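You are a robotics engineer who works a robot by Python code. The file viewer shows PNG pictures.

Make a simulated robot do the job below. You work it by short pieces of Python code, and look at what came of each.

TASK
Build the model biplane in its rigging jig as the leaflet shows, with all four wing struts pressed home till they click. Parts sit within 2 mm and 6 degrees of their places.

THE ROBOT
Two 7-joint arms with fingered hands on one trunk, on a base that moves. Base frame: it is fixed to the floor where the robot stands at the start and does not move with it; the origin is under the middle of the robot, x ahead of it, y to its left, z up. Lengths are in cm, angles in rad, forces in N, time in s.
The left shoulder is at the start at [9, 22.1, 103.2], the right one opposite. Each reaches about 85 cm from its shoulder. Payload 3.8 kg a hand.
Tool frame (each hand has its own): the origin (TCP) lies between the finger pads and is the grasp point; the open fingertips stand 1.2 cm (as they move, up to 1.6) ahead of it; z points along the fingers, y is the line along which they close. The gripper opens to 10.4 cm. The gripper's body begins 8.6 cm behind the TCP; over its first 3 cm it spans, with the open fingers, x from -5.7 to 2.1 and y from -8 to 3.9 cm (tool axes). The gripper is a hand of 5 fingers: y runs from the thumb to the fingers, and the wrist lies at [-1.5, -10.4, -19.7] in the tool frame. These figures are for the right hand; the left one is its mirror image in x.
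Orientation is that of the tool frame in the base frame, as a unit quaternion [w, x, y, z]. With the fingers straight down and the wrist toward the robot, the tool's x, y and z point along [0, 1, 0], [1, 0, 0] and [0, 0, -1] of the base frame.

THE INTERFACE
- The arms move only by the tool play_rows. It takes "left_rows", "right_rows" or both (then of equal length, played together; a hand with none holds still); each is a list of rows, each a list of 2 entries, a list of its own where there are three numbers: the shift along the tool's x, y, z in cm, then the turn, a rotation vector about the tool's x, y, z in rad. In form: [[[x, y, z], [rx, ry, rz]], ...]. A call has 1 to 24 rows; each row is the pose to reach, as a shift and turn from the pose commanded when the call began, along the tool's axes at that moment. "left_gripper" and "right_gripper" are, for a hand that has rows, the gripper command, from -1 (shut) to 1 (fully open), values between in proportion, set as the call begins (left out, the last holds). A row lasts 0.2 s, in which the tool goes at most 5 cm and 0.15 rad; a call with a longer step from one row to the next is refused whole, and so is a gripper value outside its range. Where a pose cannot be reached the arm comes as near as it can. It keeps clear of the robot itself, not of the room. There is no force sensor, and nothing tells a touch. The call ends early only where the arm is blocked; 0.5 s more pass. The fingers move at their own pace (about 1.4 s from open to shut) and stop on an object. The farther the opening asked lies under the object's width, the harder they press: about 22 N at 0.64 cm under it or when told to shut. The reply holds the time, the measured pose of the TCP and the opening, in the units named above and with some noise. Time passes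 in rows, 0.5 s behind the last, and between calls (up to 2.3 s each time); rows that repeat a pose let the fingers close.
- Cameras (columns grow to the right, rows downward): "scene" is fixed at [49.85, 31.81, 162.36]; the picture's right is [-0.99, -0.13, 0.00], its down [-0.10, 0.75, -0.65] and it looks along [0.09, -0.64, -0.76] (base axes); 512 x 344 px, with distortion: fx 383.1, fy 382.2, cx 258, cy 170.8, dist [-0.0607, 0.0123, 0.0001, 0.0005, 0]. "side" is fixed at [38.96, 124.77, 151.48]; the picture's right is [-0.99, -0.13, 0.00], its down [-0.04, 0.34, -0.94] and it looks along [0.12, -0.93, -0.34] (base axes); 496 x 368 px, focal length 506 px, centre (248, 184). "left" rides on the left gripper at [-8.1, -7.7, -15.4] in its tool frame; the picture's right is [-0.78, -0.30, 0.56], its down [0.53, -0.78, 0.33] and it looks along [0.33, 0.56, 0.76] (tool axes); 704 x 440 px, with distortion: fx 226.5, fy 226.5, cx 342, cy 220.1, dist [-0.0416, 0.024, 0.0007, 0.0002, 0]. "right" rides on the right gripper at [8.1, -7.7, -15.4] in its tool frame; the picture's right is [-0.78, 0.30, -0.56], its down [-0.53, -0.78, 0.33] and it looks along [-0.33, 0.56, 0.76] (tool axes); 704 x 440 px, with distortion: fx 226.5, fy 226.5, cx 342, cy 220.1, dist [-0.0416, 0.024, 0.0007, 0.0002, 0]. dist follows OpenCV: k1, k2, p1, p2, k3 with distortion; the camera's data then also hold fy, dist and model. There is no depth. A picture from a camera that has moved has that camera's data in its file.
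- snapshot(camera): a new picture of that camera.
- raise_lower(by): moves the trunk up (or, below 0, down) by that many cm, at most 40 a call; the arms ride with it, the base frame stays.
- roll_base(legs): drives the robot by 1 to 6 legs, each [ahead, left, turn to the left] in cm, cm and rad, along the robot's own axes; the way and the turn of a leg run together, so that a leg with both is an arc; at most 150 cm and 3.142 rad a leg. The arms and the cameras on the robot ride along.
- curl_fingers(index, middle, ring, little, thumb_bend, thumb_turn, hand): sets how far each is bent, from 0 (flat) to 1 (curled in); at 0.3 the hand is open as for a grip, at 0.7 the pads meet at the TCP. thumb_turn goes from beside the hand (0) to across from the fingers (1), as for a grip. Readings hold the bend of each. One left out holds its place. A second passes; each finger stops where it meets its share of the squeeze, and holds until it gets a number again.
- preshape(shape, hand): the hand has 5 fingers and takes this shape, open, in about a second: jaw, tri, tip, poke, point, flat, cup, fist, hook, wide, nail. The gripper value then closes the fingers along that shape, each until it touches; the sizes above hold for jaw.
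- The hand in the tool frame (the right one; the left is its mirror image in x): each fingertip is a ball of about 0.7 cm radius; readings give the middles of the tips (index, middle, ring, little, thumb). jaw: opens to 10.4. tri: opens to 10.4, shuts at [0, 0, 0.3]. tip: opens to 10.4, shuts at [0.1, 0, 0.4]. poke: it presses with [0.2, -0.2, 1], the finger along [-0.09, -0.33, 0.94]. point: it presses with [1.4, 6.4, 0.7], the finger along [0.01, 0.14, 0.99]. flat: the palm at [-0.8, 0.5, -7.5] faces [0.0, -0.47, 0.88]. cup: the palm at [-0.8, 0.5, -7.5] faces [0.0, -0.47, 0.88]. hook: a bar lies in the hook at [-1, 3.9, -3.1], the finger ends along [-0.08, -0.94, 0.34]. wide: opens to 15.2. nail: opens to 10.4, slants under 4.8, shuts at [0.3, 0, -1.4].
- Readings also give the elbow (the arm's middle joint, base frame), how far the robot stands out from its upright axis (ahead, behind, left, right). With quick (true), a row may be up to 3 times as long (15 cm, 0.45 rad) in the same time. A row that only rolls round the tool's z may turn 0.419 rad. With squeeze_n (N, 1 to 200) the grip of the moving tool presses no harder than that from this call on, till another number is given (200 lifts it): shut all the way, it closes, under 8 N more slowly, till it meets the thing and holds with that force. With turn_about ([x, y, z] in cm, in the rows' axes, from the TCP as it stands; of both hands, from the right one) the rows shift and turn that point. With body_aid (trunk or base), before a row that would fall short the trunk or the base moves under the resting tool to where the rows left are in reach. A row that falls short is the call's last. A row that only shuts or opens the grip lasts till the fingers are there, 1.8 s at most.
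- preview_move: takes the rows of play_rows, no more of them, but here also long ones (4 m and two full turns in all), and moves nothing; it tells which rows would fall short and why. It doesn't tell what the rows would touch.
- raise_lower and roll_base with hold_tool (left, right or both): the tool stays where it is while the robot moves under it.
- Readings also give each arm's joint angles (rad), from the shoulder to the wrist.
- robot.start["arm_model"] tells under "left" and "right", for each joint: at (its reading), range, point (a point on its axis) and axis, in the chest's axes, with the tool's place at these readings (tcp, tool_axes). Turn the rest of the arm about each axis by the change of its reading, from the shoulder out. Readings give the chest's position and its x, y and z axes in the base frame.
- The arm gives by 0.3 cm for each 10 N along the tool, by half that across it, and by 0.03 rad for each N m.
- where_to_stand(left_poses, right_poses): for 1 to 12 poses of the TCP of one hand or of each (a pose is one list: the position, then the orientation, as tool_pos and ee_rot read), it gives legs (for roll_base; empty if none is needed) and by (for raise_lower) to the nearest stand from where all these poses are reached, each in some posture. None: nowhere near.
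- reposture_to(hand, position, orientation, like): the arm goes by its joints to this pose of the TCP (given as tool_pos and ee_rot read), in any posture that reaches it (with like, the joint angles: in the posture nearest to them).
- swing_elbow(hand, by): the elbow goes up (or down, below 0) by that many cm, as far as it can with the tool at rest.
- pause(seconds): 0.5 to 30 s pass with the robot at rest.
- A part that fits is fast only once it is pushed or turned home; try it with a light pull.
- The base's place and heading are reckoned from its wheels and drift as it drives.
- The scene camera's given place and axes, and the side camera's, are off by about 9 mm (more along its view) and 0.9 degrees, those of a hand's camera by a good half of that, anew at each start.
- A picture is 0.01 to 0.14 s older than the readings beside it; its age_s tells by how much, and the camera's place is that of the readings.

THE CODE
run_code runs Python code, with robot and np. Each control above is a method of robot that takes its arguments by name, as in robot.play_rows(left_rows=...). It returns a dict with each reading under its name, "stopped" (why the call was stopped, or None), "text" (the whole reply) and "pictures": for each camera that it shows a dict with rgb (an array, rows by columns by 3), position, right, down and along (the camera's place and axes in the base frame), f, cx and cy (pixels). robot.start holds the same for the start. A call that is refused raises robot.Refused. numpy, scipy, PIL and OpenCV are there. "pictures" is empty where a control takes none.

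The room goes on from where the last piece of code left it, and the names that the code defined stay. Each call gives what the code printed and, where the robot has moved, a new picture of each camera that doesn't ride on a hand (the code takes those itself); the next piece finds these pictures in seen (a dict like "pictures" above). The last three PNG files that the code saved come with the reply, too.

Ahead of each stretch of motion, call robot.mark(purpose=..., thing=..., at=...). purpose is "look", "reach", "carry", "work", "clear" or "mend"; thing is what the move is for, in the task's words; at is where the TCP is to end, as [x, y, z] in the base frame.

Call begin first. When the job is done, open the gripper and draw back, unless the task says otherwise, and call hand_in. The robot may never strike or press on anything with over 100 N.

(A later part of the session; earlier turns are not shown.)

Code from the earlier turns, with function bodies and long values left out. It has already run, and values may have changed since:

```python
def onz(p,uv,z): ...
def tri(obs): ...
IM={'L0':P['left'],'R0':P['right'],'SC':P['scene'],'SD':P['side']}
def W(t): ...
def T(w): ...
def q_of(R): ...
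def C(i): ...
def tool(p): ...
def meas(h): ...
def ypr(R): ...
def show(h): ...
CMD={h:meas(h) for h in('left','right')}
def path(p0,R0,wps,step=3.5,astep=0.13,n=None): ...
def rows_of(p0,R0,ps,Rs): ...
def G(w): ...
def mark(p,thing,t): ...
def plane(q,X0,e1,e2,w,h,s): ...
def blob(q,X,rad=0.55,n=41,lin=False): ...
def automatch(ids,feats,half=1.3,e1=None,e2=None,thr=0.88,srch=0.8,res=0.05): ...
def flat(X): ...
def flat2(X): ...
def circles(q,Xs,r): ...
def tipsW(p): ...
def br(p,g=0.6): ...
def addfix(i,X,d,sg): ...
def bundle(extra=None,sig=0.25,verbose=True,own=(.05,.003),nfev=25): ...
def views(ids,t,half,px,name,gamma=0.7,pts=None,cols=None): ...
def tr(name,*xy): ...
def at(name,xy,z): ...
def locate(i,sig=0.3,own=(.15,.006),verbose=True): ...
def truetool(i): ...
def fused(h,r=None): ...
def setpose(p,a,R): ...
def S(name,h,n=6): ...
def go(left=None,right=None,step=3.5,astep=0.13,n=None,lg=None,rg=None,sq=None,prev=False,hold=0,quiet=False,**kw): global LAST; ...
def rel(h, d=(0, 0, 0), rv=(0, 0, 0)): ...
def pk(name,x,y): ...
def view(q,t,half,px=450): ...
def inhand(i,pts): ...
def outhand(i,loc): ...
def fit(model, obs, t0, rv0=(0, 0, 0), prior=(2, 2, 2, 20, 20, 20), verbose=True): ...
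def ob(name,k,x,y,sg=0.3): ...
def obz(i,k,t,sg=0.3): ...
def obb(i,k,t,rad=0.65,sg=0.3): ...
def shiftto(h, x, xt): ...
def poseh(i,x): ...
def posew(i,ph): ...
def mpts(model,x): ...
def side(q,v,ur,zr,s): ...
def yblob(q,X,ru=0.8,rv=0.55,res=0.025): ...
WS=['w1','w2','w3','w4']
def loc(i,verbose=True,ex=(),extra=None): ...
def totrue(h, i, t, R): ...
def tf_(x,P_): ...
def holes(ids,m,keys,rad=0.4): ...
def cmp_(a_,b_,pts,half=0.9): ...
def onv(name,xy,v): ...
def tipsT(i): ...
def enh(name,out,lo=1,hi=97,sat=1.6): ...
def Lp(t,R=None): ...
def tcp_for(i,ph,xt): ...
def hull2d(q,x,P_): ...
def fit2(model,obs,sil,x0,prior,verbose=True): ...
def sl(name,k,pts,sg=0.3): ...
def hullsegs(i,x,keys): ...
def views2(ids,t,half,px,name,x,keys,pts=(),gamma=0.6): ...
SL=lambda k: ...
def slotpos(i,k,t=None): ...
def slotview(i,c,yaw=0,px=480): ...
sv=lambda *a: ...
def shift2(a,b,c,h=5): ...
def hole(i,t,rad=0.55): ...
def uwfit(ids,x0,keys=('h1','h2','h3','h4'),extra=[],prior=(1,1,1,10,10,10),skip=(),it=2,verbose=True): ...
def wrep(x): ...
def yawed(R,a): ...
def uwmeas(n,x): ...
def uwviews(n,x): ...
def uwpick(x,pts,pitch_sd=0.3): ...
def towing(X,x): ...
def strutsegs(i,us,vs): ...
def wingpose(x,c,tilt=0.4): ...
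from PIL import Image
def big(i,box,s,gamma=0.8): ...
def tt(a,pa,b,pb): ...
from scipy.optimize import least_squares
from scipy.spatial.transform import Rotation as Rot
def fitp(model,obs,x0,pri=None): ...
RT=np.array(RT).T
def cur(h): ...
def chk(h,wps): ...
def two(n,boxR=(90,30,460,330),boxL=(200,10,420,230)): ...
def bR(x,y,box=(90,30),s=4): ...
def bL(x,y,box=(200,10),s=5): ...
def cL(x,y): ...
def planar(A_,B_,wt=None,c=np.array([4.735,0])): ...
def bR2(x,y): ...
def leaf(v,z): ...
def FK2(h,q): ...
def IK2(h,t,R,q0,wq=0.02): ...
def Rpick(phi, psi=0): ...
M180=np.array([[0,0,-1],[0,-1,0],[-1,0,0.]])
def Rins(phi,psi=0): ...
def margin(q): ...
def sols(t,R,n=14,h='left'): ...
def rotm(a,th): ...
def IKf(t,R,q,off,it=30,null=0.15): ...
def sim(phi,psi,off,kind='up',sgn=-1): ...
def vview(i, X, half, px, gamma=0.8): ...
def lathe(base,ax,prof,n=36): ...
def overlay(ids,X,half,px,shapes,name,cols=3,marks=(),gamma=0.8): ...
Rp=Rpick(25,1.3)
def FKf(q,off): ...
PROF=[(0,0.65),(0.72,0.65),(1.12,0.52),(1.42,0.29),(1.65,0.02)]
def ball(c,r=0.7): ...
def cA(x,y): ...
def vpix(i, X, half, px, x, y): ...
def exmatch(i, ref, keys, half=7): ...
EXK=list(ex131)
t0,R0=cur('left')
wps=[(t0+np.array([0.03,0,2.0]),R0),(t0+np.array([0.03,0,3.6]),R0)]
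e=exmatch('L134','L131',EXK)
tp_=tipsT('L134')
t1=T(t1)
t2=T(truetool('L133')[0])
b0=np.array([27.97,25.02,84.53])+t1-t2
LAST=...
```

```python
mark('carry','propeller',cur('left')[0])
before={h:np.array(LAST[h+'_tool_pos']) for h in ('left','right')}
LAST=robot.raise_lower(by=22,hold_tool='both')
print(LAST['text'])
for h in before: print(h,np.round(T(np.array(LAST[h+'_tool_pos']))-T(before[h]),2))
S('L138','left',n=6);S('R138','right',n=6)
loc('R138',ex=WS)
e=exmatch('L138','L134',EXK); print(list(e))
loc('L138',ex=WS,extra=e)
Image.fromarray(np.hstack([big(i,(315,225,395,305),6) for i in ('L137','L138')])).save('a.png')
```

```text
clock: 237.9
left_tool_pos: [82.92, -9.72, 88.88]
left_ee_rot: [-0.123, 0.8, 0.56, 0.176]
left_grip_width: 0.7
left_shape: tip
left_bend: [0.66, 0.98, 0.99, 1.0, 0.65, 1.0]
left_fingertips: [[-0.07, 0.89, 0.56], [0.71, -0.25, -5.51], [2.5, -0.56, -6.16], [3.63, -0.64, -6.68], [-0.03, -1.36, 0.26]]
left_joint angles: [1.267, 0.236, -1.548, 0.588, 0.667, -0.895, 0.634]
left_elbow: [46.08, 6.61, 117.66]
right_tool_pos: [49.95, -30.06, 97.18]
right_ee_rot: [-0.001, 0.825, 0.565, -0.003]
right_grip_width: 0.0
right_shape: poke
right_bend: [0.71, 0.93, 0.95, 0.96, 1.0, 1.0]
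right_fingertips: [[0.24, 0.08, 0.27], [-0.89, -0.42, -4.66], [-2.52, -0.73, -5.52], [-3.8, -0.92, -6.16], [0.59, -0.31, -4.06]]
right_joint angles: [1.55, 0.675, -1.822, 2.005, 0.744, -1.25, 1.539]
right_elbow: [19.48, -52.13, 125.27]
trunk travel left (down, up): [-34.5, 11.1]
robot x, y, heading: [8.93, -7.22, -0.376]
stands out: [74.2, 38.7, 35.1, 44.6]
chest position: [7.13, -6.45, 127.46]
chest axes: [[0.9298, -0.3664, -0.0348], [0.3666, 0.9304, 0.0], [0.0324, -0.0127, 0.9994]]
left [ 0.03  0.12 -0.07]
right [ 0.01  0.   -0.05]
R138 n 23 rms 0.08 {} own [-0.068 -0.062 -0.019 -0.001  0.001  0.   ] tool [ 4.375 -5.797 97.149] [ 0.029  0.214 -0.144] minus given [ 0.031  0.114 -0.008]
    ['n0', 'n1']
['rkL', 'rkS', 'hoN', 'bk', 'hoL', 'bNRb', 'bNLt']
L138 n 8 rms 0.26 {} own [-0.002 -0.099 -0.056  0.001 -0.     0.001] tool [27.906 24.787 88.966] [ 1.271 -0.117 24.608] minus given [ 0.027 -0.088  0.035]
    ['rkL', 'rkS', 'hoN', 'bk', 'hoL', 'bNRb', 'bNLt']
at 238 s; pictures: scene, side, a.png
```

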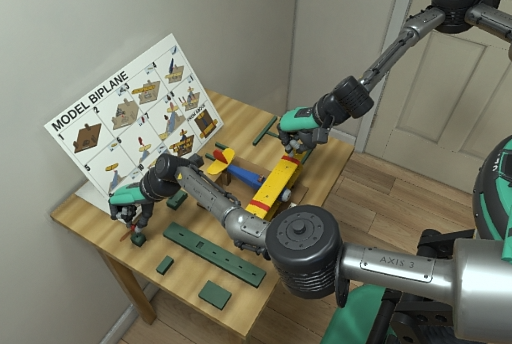

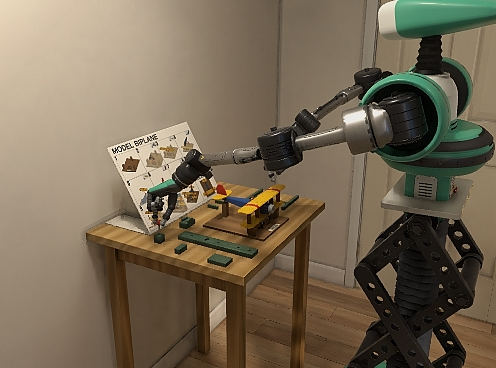

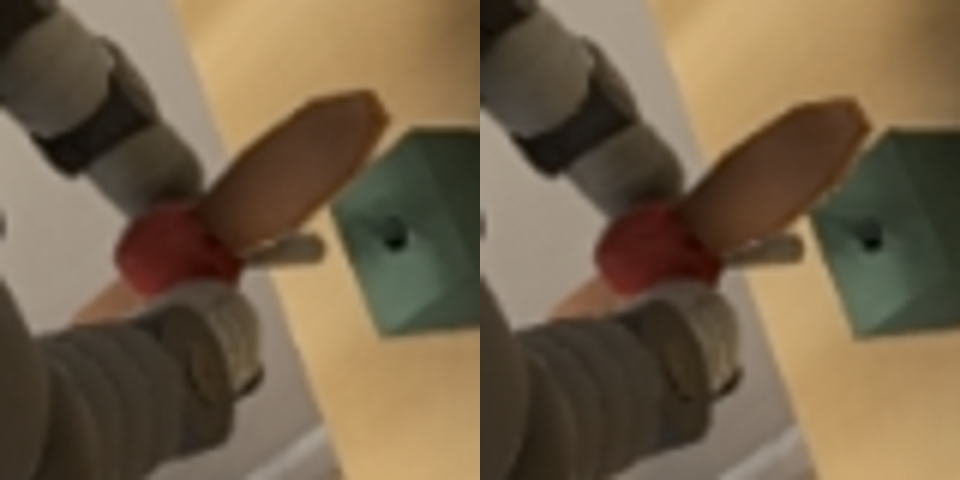

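```python
from scipy.interpolate import PchipInterpolator
t0,R0=cur('left')
Rfin=M180@Rpick(25,0)
key_s=[0,0.12,0.4,0.7,0.9,1.0]
key_p=[t0,(24.5,24.5,92.0),(11,23.5,95.5),(-2.5,14,94.5),(-4.0,3.8,90.6),(-2.9,0.35,89.1)]
sp=PchipInterpolator(key_s,np.array(key_p,float))
axv=np.array([1,0,-1])/2**.5
Rend0=Rot.from_rotvec(axv*np.pi).as_matrix()@R0
dR=Rot.from_matrix(Rfin@Rend0.T).as_rotvec()
wps=[]
for s in np.linspace(0,1,25)[1:]:
    a=min(1,s/0.97)
    wps.append((sp(s),Rot.from_rotvec(dR*a).as_matrix()@Rot.from_rotvec(axv*np.pi*a).as_matrix()@R0))
hp=[(-8.1,-7.7,-15.4,3.5),(0,0,0.4,1.6),(0,3,-3,1.2),(0,-3,-3,1.3),(4,3.5,-4,1),(0,4,-8,1.5),(4.5,3,-8,1.5),(-1,-4,-8,2),(1.5,-5,-13,4.5),(1.5,-10.4,-19.7,5.5),(1.5,-8,-15.2,4.5)]
pp=[Rp.T@np.array(v) for v in [(0,4.5,-.6),(0,-3.9,-.6),(0,.27,-2.9)]]
hp+= [tuple(p)+(0.5,) for p in pp]
boxes={'uw':((2.8,-14,91.9),(7.6,14,92.8)),'lw':((2.8,-13,86.8),(7,13,92)),'fus':((1.55,-1.5,87.4),(24,1.5,92.3)),'fin':((18.5,-4.6,90),(24,4.6,93.8)),'table':((-9,-31,70),(45,33,82.3)),'jig':((-3,-9.5,82),(20,9.5,82.9)),'rack':((1,16,82),(24,21.2,83.5)),'blk':((26.8,23.8,82),(29.2,26.2,84.5))}
tr_,Rr=cur('right')
rp=[tr_+Rr@np.array(p) for p in [(8.1,-7.7,-15.4),(-1.5,-10.4,-19.7),(0,0,0),(0,-3,-9)]]
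worst={}
for j,(t,R) in enumerate(wps):
    for k,p in enumerate(hp):
        X=t+R@np.array(p[:3])
        for b,(lo,hi) in boxes.items():
            d=np.linalg.norm(np.maximum(0,np.maximum(np.array(lo)-X,X-np.array(hi))))-p[3]
            if d<worst.get(b,(99,))[0]: worst[b]=(round(d,1),j,k)
        d=min(np.linalg.norm(X-r) for r in rp)-p[3]-4
        if d<worst.get('right',(99,))[0]: worst['right']=(round(d,1),j,k)
print(worst)
q=np.array(LAST['left_joint angles'])
for j,(t,R) in enumerate(wps):
    q,e=IKf(t,R,q,np.zeros(3),10,0.1)
    if j%4==3: print(j,round(e,2),np.round(q,2),'elbow',np.round(FKf(q,np.zeros(3))[2][3]))
ps,Rs=[W(t) for t,R in wps],[RT@R for t,R in wps]
rows=rows_of(CMD['left'][0],CMD['left'][1],ps,Rs)
print(len(rows)); print(robot.preview_move(left_rows=rows)['text'][:600])
```

```text
{'uw': (np.float64(0.5), 11, 5), 'lw': (np.float64(1.2), 11, 5), 'fus': (np.float64(1.0), 23, 13), 'fin': (np.float64(4.8), 0, 0), 'table': (np.float64(1.5), 23, 5), 'jig': (np.float64(2.9), 23, 2), 'rack': (np.float64(5.9), 0, 12), 'blk': (np.float64(2.5), 0, 13), 'right': (np.float64(4.6), 7, 9)}
3 0.0 [ 1.33  0.53 -1.73  1.27  0.4  -1.1   0.57] elbow [-14.  35. 120.]
7 0.0 [ 1.38  0.77 -1.9   1.8   0.11 -1.25  0.36] elbow [-18.  41. 121.]
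11 0.0 [ 1.35  0.9  -2.07  2.13 -0.21 -1.33  0.04] elbow [-21.  44. 121.]
15 0.0 [ 1.22  0.87 -2.16  2.29 -0.44 -1.39 -0.41] elbow [-21.  43. 118.]
19 0.0 [ 1.15  0.72 -2.15  2.21 -0.41 -1.3  -0.91] elbow [-19.  40. 115.]
23 0.0 [ 1.15  0.57 -2.1   2.07 -0.22 -1.16 -1.35] elbow [-17.  36. 115.]
24
left hand would fall short: row 24 (row 24: the arm would meet the robot's body; short by 0.0 cm and 0.087 rad; another posture of the arm reaches the last pose; with body_aid the robot looks for a place from which the rows are in reach)
left fingertips at the last pose, as now bent (base frame): [[45.9, -21.8, 87.8], [41.1, -18.1, 89.1], [39.4, -18.8, 89.4], [38.3, -19.2, 89.4], [45.7, -21.8, 90.2]]
at 238 s; pictures: scene, side
```

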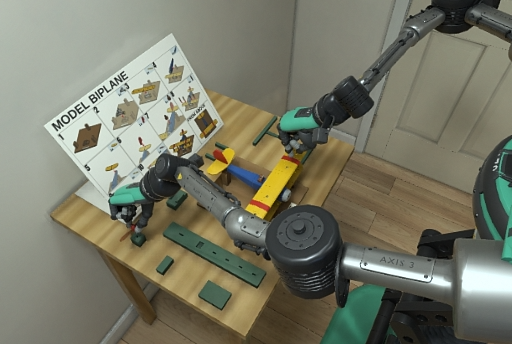

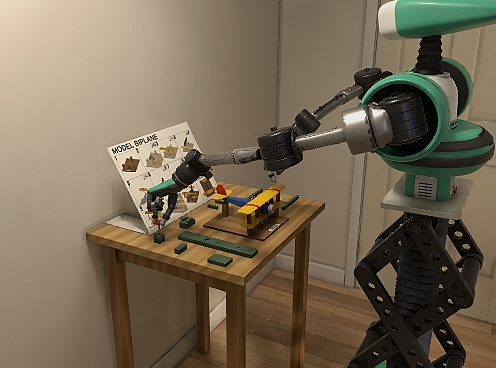

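```python
def mkpath(key_p,key_s,Rfin,N=24,aend=0.97):
    t0,R0=cur('left')
    sp=PchipInterpolator(key_s,np.array([t0]+list(key_p),float))
    Rend0=Rot.from_rotvec(axv*np.pi).as_matrix()@R0
    dR=Rot.from_matrix(Rfin@Rend0.T).as_rotvec()
    out=[]
    for s in np.linspace(0,1,N+1)[1:]:
        a=min(1,s/aend)
        out.append((sp(s),Rot.from_rotvec(dR*a).as_matrix()@Rot.from_rotvec(axv*np.pi*a).as_matrix()@R0))
    return out
def clear(wps):
    worst={}
    tr_,Rr=cur('right')
    rp=[tr_+Rr@np.array(p) for p in [(8.1,-7.7,-15.4),(-1.5,-10.4,-19.7),(0,0,0),(0,-3,-9)]]
    for j,(t,R) in enumerate(wps):
        for k,p in enumerate(hp):
            X=t+R@np.array(p[:3])
            for b,(lo,hi) in boxes.items():
                d=np.linalg.norm(np.maximum(0,np.maximum(np.array(lo)-X,X-np.array(hi))))-p[3]
                if d<worst.get(b,(99,))[0]: worst[b]=(round(float(d),1),j,k)
            d=min(np.linalg.norm(X-r) for r in rp)-p[3]-4
            if d<worst.get('right',(99,))[0]: worst['right']=(round(float(d),1),j,k)
    return worst
def prevL(wps):
    rows=rows_of(CMD['left'][0],CMD['left'][1],[W(t) for t,R in wps],[RT@R for t,R in wps])
    return robot.preview_move(left_rows=rows)['text'].split('\n')[0][:230]
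for uend in (-2.9,-2.0,-1.0,0.6):
    w=mkpath([(24.5,25,92.0),(11,26,97),(-2.5,17,96),(uend-0.6,4.5,91),(uend,0.35,89.1)],[0,0.12,0.4,0.68,0.9,1.0],Rfin)
    print(uend,prevL(w))
print(clear(w))
print(robot.where_to_stand(left_poses=[Lp(np.array([-3.5,0.35,89.1]),Rfin),Lp(np.array([0.7,0.35,89.1]),Rfin)])['text'])
```

```text
-2.9 left hand would fall short: row 24 (row 24: the arm would meet the robot's body; short by 0.0 cm and 0.105 rad; another posture of the arm reaches the last pose; with body_aid the robot looks for a place from which the rows are in
-2.0 left hand would fall short: row 24 (row 24: the arm would meet the robot's body; short by 0.0 cm and 0.087 rad; another posture of the arm reaches the last pose; with body_aid the robot looks for a place from which the rows are in
-1.0 left hand would fall short: row 24 (row 24: the arm would meet the robot's body; short by 0.0 cm and 0.07 rad; another posture of the arm reaches the last pose; with body_aid the robot looks for a place from which the rows are in 
0.6 left hand would fall short: row 24 (row 24: the arm would meet the robot's body; short by 0.0 cm and 0.087 rad; another posture of the arm reaches the last pose; with body_aid the robot looks for a place from which the rows are in
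{'uw': (-0.1, 20, 13), 'lw': (-0.5, 21, 13), 'fus': (-1.0, 23, 1), 'fin': (4.9, 0, 0), 'table': (1.3, 23, 5), 'jig': (2.0, 23, 2), 'rack': (5.8, 0, 12), 'blk': (2.5, 0, 13), 'right': (4.0, 21, 11)}
Traceback (most recent call last):
  File "code260", line 31, in <module>
    print(robot.where_to_stand(left_poses=[Lp(np.array([-3.5,0.35,89.1]),Rfin),Lp(np.array([0.7,0.35,89.1]),Rfin)])['text'])
          ~~~~~~~~~~~~~~~~~~~~^^^^^^^^^^^^^^^^^^^^^^^^^^^^^^^^^^^^^^^^^^^^^^^^^^^^^^^^^^^^^^^^^^^^^^^^^^^^^^^^^^^^^
Refused: a pose must be a list of 7 entries
at 238 s; pictures: scene, side
```

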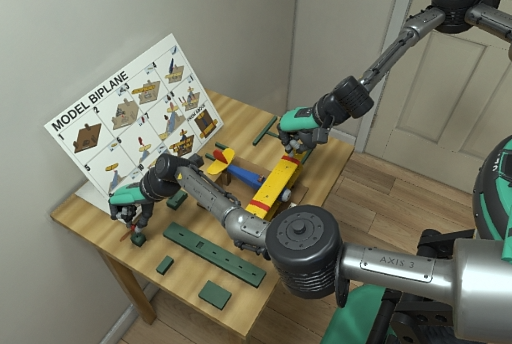

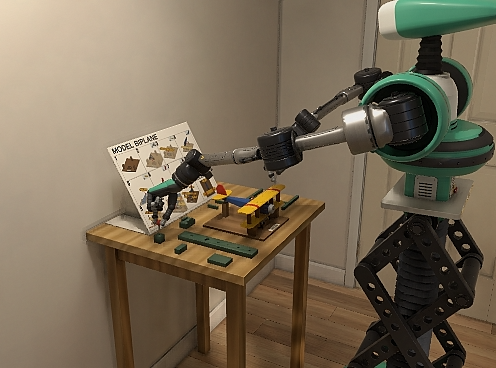

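```python
def rx(d,ax=(1,0,0)): return Rot.from_rotvec(np.radians(d)*np.array(ax,float)).as_matrix()
KS=[0,0.12,0.4,0.68,0.9,1.0]
KP=[(24.5,25,92.0),(11,26,97),(-2.5,17,96),(-3.6,4.5,91),(-2.9,0.35,89.1)]
for nm,Rv in [('roll+10',rx(10)),('roll-10',rx(-10)),('yaw+8',rx(8,(0,0,1))),('yaw-8',rx(-8,(0,0,1))),('pitch+8',rx(8,(0,1,0))),('pitch-8',rx(-8,(0,1,0)))]:
    try: print(nm,prevL(mkpath(KP,KS,Rv@Rfin))[:140])
    except Exception as e: print(nm,e)
for nm,kp in [('v-6',[(24.5,25,92.0),(11,26,97),(-2.5,14,96),(-3.6,0,91),(-2.9,-6,89.1)]),('u+8',[(24.5,25,92.0),(15,26,97),(8,17,96),(7,4.5,91),(7,0.35,89.1)]),('z-8',[(24.5,25,92.0),(11,26,95),(-2.5,17,90),(-3.6,4.5,84),(-2.9,0.35,81.1)]),('z+8',[(24.5,25,92.0),(11,26,99),(-2.5,17,100),(-3.6,4.5,98),(-2.9,0.35,97.1)]),('u+16',[(25.5,25,92.0),(20,26,97),(15,17,96),(14,4.5,91),(14,0.35,89.1)])]:
    print(nm,prevL(mkpath(kp,KS,Rfin))[:140])
def P7(t,R): return [float(x) for x in W(np.array(t,float))]+[float(x) for x in q_of(RT@R)]
print(robot.where_to_stand(left_poses=[P7([-3.5,0.35,89.1],Rfin),P7([0.7,0.35,89.1],Rfin)])['text'])
```

```text
roll+10 left hand would fall short: row 23, 24 (row 23: the arm would meet the robot's body; short by 0.0 cm and 0.14 rad; another posture of the ar
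roll-10 every row is in reach
yaw+8 every row is in reach
yaw-8 every row is in reach
pitch+8 left hand would fall short: row 24 (row 24: the arm would meet the robot's body; short by 0.0 cm and 0.122 rad; another posture of the arm r
pitch-8 left hand would fall short: row 24 (row 24: the arm would meet the robot's body; short by 0.1 cm and 0.192 rad; another posture of the arm r
v-6 left hand would fall short: row 24 (row 24: the arm would meet the robot's body; short by 0.2 cm and 0.332 rad; another posture of the arm r
u+8 left hand would fall short: row 24 (row 24: the arm would meet the other arm; short by 1.1 cm and 3.822 rad; another posture of the arm reac
z-8 left hand would fall short: row 24 (row 24: the arm would meet the robot's body; short by 0.1 cm and 0.157 rad; another posture of the arm r
z+8 left hand would fall short: row 24 (row 24: the arm would meet the other arm; short by 0.9 cm and 3.246 rad; another posture of the arm reac
u+16 left hand would fall short: row 24 (row 24: the arm would meet the other arm; short by 1.3 cm and 4.625 rad; another posture of the arm reac
legs: []
by: 0.0
at 238 s; pictures: scene, side
```

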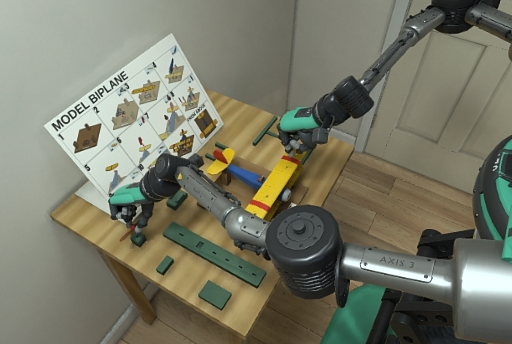

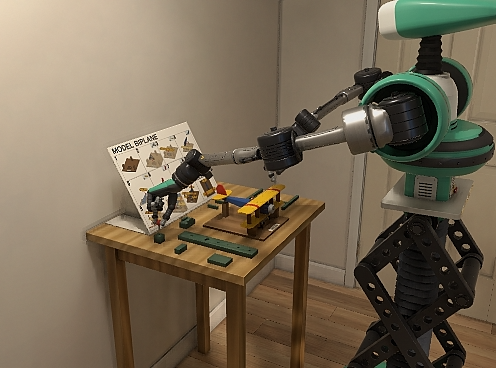

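```python
b1=np.array([27.88,25.05,87.95])
SH=[(-1.9,0.1),(-1.8,0.2),(0,0.2)]
overlay(['L138','R138','L132','L40'],b1+[0,0,-0.3],4.6,700,[lathe(b1,[0,0,1],PROF),lathe(b1,[0,0,1],SH)],'a.png',cols=2,marks=[b1+(0,4.16,.4),b1+(0,-4.16,.4)])
```

```text
at 238 s; pictures: a.png
```

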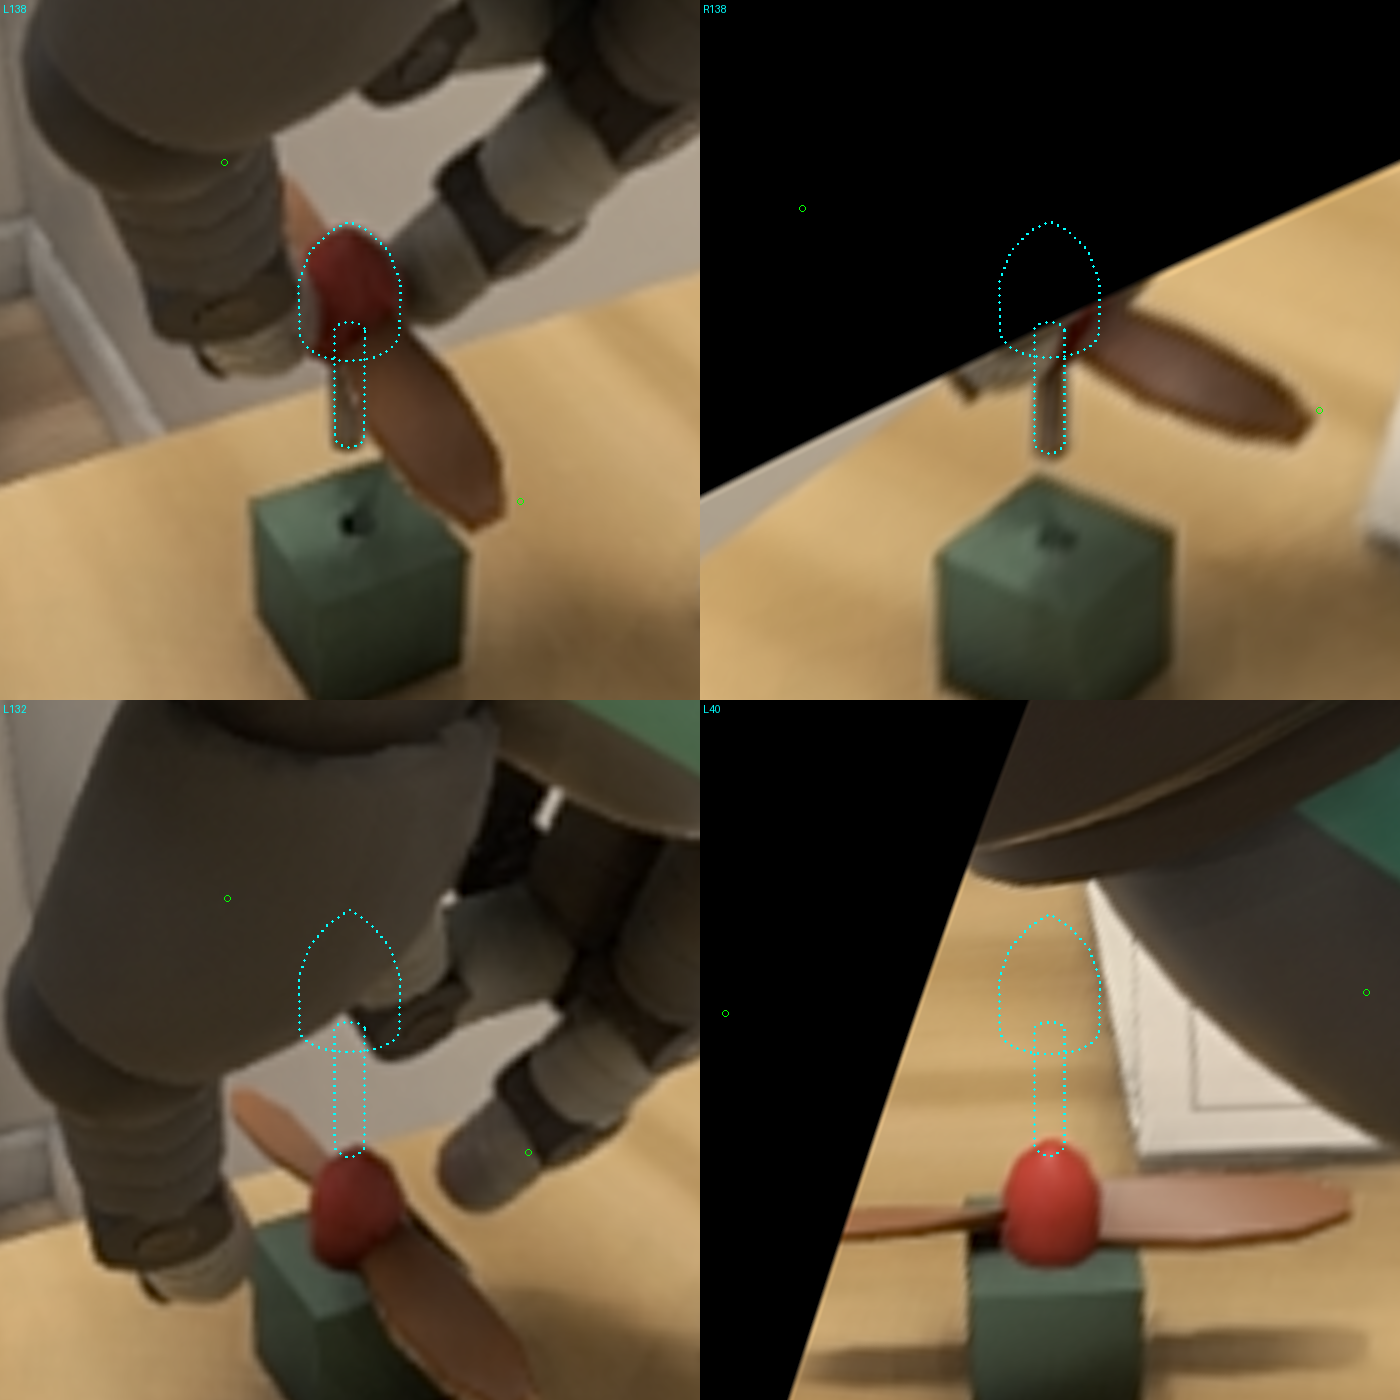

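```python
Xc=b1+[0,0,-0.3]
r=tri([(C('L138'),vpix('L138',Xc,4.6,700,490,523)),(C('R138'),vpix('R138',Xc,4.6,700,603,433))]); bt=T(r[0]); print(bt,bt-b1,r[1])
d=bt-b1; spin=np.degrees(np.arctan2(d[0],-d[1])); print('spin',spin)
for i,xy in [('L138',(490,523)),('R138',(603,433))]:
    X=np.ravel(T(onz(C(i),vpix(i,Xc,4.6,700,*xy),b1[2]+0.4)))-b1; print(i,X,np.degrees(np.arctan2(X[0],-X[1])))
tL,RL=truetool('L138'); tL=T(tL); RL=RT.T@RL
Rprop=rx(-6,(0,0,1))
PH=(RL.T@(b1-tL),RL.T@Rprop); print(PH)
def hand_for(base,Rw):   # true tool pose that puts the propeller's base/attitude there
    R=Rw@PH[1].T; return base-R@PH[0],R
tH,RH=hand_for(np.array([-1.5,0.05,89.0]),M180)
w_end=totrue('left','L138',tH,RH); print(np.round(w_end[0],2),np.round(np.degrees(Rot.from_matrix(w_end[1]@Rfin.T).as_rotvec()),1))
KP=[(24.5,25,92.0),(11,26,97),(-2.5,17,95.5),(-3.6,4.5,90.6),tuple(w_end[0])]
for dr in (0,2,4,-3):
    print(dr,prevL(mkpath(KP,KS,rx(dr)@w_end[1]))[:150])
print(clear(mkpath(KP,KS,w_end[1])))
# camera to forearm distance against the elbow's swivel
q=np.array([1.15,0.57,-2.1,2.07,-0.22,-1.16,-1.35])
for q1 in (0.7,0.9,1.1,1.3,1.5,1.7,1.9):
    q_=q.copy();q_[0]=q1
    def f(z):
        qq=np.r_[q1,z]; t_,R_,_,_=FKf(qq,np.zeros(3)); return np.r_[t_-w_end[0],20*Rot.from_matrix(R_@w_end[1].T).as_rotvec()]
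    z=least_squares(f,q[1:]).x; qq=np.r_[q1,z]; t_,R_,pts,_=FKf(qq,np.zeros(3))
    cam=t_+R_@np.array([-8.1,-7.7,-15.4]); a,b=pts[4],pts[5]; s=np.clip((cam-a)@(b-a)/((b-a)@(b-a)),0,1)
    print(q1,np.round(qq,2),'elbow',np.round(pts[3]),'cam-forearm',np.linalg.norm(cam-a-s*(b-a)).round(1))
```

```text
[27.494 20.887 88.22 ] [-0.386 -4.163  0.27 ] [array([-0.1,  0. ]), array([0. , 0.1])]
spin -5.293979760376023
L138 [-0.469 -4.291  0.4  ] -6.232873034047433
R138 [-0.54  -4.251  0.4  ] -7.235262855064223
(array([-0.184, -0.022,  1.033]), array([[-0.116,  0.902,  0.416],
       [ 0.992,  0.127,  0.002],
       [-0.051,  0.413, -0.909]]))
[-2.64  0.43 89.34] [-7.3  0.   0.1]
0 every row is in reach
2 every row is in reach
4 every row is in reach
-3 every row is in reach
{'uw': (1.9, 5, 0), 'lw': (2.0, 23, 13), 'fus': (0.8, 23, 13), 'fin': (5.0, 0, 0), 'table': (1.3, 23, 5), 'jig': (2.9, 23, 2), 'rack': (5.9, 0, 12), 'blk': (2.5, 0, 13), 'right': (5.3, 23, 11)}
0.7 [ 0.7   0.73 -1.65  2.07 -0.38 -0.95 -1.57] elbow [-25.  40. 108.] cam-forearm 9.7
0.9 [ 0.9   0.7  -1.86  2.07 -0.37 -1.   -1.42] elbow [-22.  39. 111.] cam-forearm 9.5
1.1 [ 1.1   0.63 -2.07  2.07 -0.34 -1.06 -1.25] elbow [-19.  38. 114.] cam-forearm 9.4
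1.3 [ 1.3   0.52 -2.28  2.07 -0.3  -1.12 -1.05] elbow [-15.  35. 118.] cam-forearm 9.4
1.5 [ 1.5   0.33 -2.49  2.07 -0.24 -1.18 -0.8 ] elbow [-12.  30. 122.] cam-forearm 9.8
1.7 [ 1.7  -0.   -2.71  2.07 -0.11 -1.24 -0.43] elbow [-11.  21. 127.] cam-forearm 10.6
1.9 [ 1.9  -0.64 -2.98  2.07  0.12 -1.24  0.2 ] elbow [-17.   5. 131.] cam-forearm 10.9
at 238 s; pictures: scene, side
```

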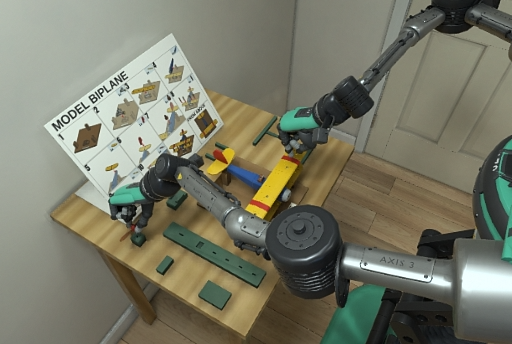

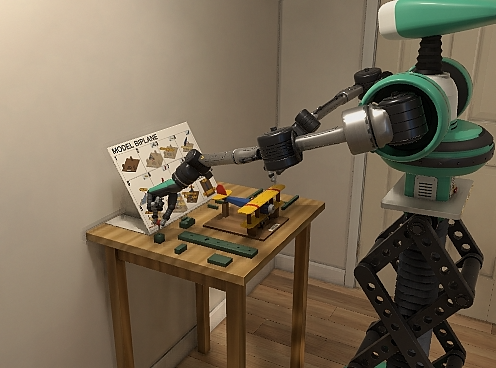

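```python
KP=[(24.5,25.3,92.8),(11,26.3,97.8),(-2.5,17,95.5),(-3.7,4.5,90.6),tuple(w_end[0]+np.array([-0.1,0,-0.15]))]
wps=mkpath(KP,KS,w_end[1])
print(prevL(wps),clear(wps))
rows=rows_of(CMD['left'][0],CMD['left'][1],[W(t) for t,R in wps],[RT@R for t,R in wps])
mark('carry','propeller',wps[-1][0])
LAST=robot.play_rows(left_rows=rows)
CMD['left']=(W(wps[-1][0]),RT@wps[-1][1])
print(LAST['stopped']); print(LAST['text'][:900])
S('L139','left',n=8);S('R139','right',n=8)
loc('R139',ex=WS);loc('L139',ex=WS)
im=np.vstack([big('R139',(0,0,704,440),2),big('L139',(0,0,704,440),2)]);Image.fromarray(im).save('b.png')
```

```text
every row is in reach {'uw': (2.8, 5, 0), 'lw': (2.1, 23, 13), 'fus': (0.9, 23, 13), 'fin': (5.3, 0, 0), 'table': (1.2, 23, 5), 'jig': (2.8, 23, 2), 'rack': (6.2, 0, 12), 'blk': (2.8, 0, 13), 'right': (5.5, 23, 11)}
None
clock: 243.2
left_tool_pos: [45.49, -21.36, 88.7]
left_ee_rot: [-0.231, 0.293, -0.622, 0.689]
left_grip_width: 0.65
left_shape: tip
left_bend: [0.66, 1.0, 1.0, 1.0, 0.65, 1.0]
left_fingertips: [[-0.07, 0.89, 0.56], [0.87, -0.25, -5.75], [2.59, -0.48, -6.51], [3.78, -0.63, -7.02], [-0.08, -1.44, 0.28]]
left_joint angles: [1.21, 0.569, -2.201, 2.054, -0.344, -1.089, -1.124]
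left_elbow: [45.62, 17.04, 115.95]
right_tool_pos: [49.93, -30.08, 97.24]
right_ee_rot: [-0.001, 0.825, 0.565, -0.003]
right_grip_width: 0.0
right_shape: poke
right_bend: [0.71, 0.93, 0.95, 0.96, 1.0, 1.0]
right_fingertips: [[0.24, 0.08, 0.27], [-0.89, -0.42, -4.66], [-2.52, -0.73, -5.52], [-3.8, -0.92, -6.16], [0.59, -0.31, -4.06]]
right_joint angles: [1.548, 0.674, -1.822, 2.005, 0.742, -1.251, 1.539]
right_elbow: [19.48, -52.13, 125.27]
left joints allow a turn about the tool's z of: [1.396, -0.873]
trunk travel left
R139 n 23 rms 0.07 {} own [-0.033 -0.093 -0.019 -0.002  0.    -0.   ] tool [ 4.372 -5.836 97.175] [ 0.023  0.129 -0.163] minus given [0.082 0.102 0.031]
    ['n0', 'n1']
L139 n 14 rms 0.10 {} own [ 0.145  0.044  0.019  0.001 -0.    -0.001] tool [-2.741  0.527 88.834] [-88.634  82.59  116.573] minus given [0.138 0.029 0.087]
    ['n0']
at 243 s; pictures: scene, side, b.png
```

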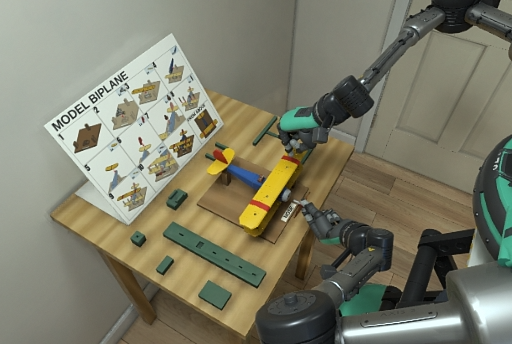

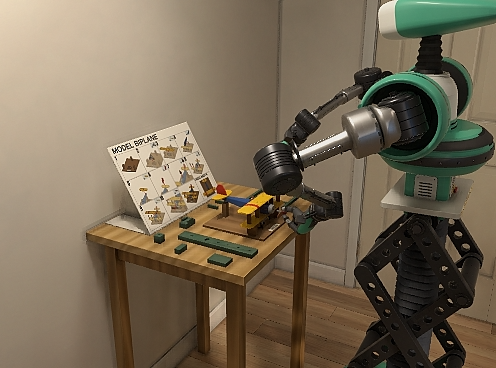

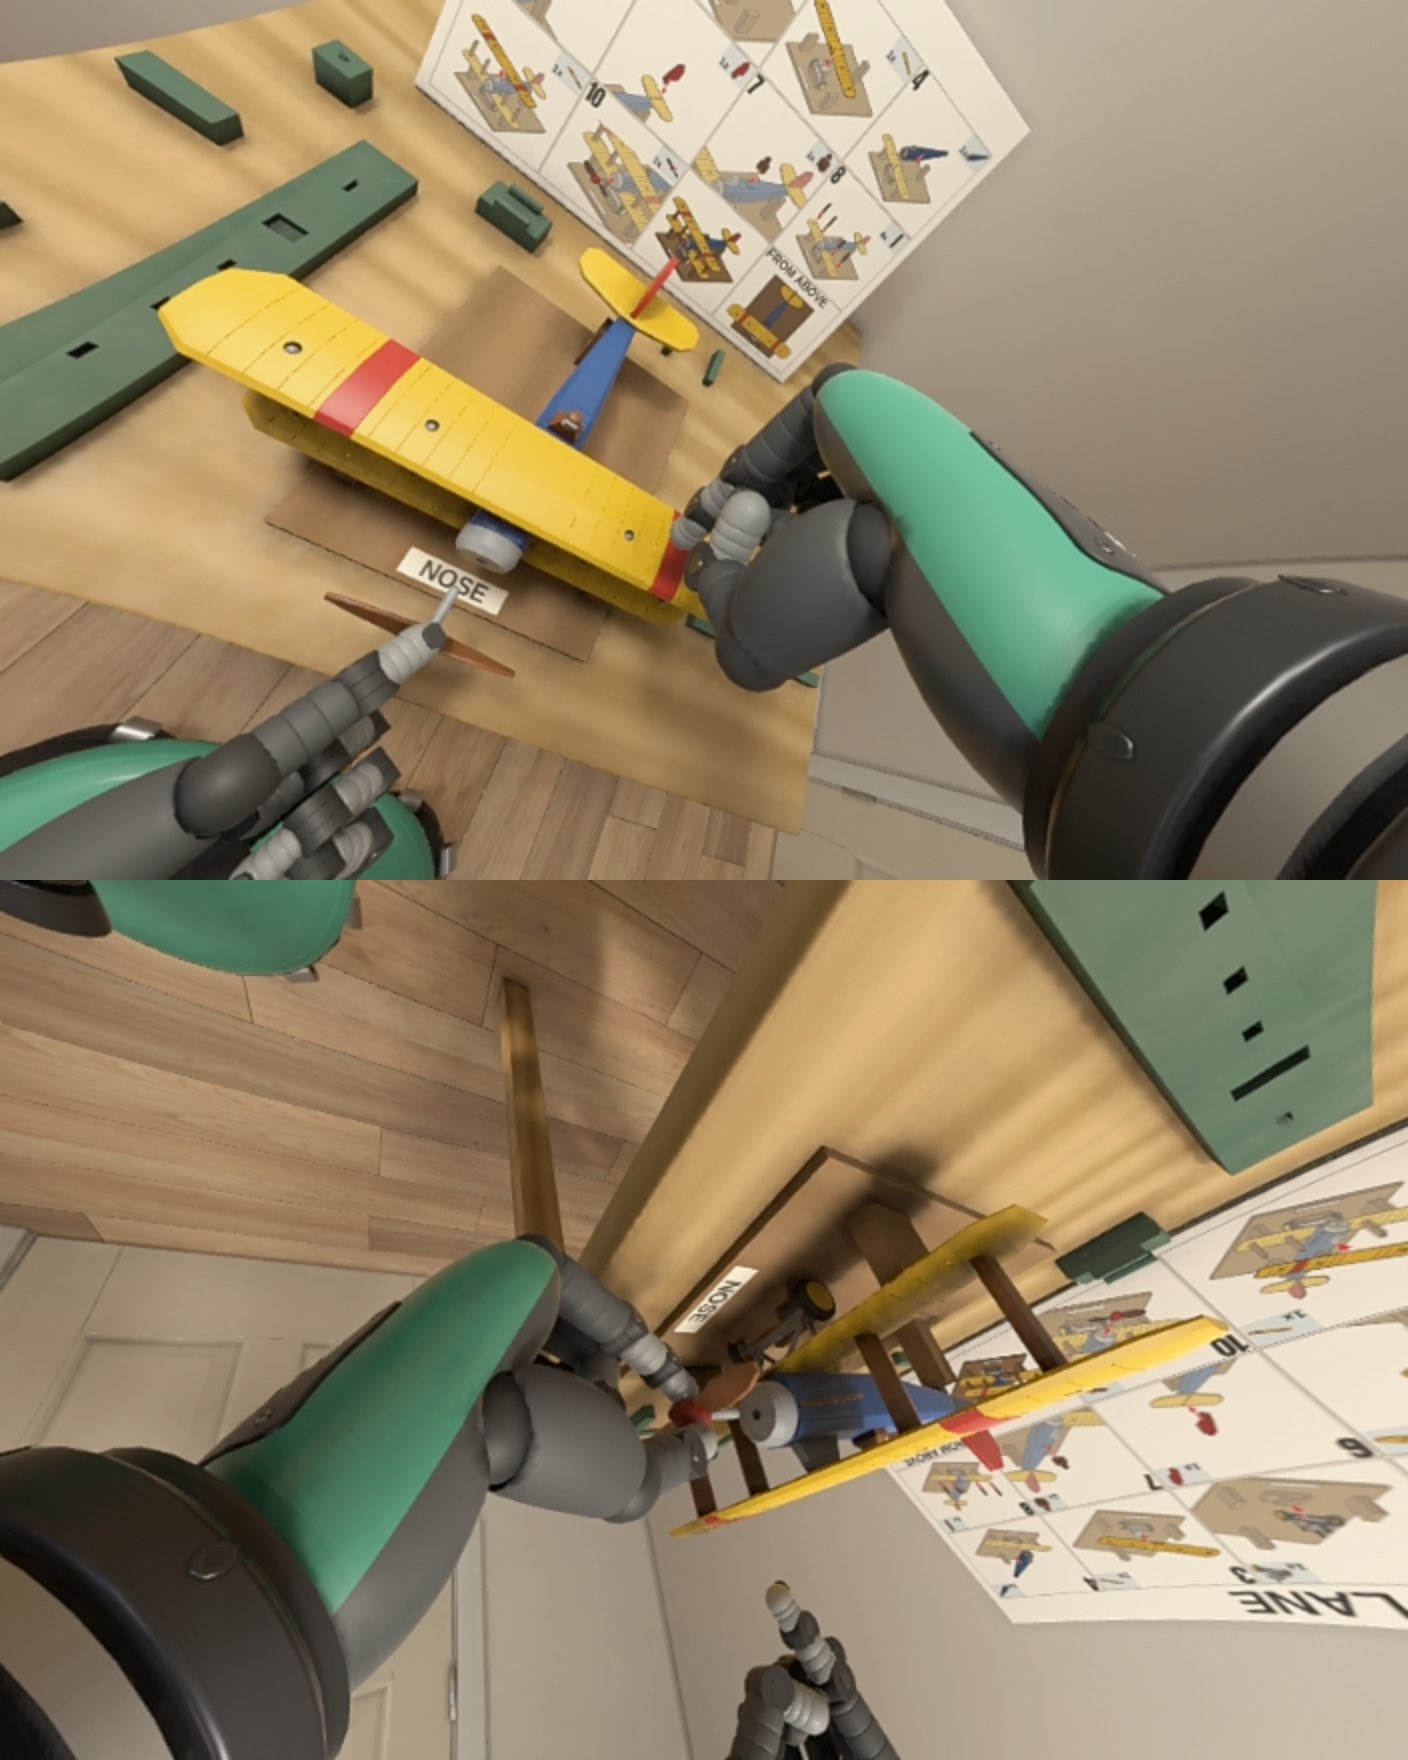

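```python
def propnow(i):
    t,R=truetool(i); t=T(t); R=RT.T@R
    return t+R@PH[0],R@PH[1]
def showprop(n,base,Rw,X,half=2.6,name='a.png',hole=None,extra=()):
    shp=[lathe(base,Rw[:,2],PROF),lathe(base,Rw[:,2],SH)]
    if hole is not None: shp.append(lathe(np.array(hole),[1,0,0],[(0,0.25),(0.001,0.25)]))
    overlay(['L%s'%n,'R%s'%n]+list(extra),X,half,700,shp,name,cols=2,marks=[base+Rw@np.array(v) for v in [(0,4.16,.3),(0,-4.16,.3)]])
base,Rw=propnow('L139'); print(base,np.round(Rw,3))
HOLE=np.array([1.59,0.05,89.0])
showprop(139,base,Rw,[-0.2,0.05,89.0],2.6,'a.png',HOLE)
showprop(139,base,Rw,[-1.5,0.05,89.0],5.0,'b.png',HOLE)
overlay(['L139'],[5,1.5,88],11,1400,[],'c.png',cols=1,gamma=0.6)
```

```text
[-1.728  0.259 88.894] [[ 0.006 -0.01  -1.   ]
 [-0.002 -1.     0.01 ]
 [-1.     0.002 -0.006]]
at 243 s; pictures: a.png, b.png, c.png
```

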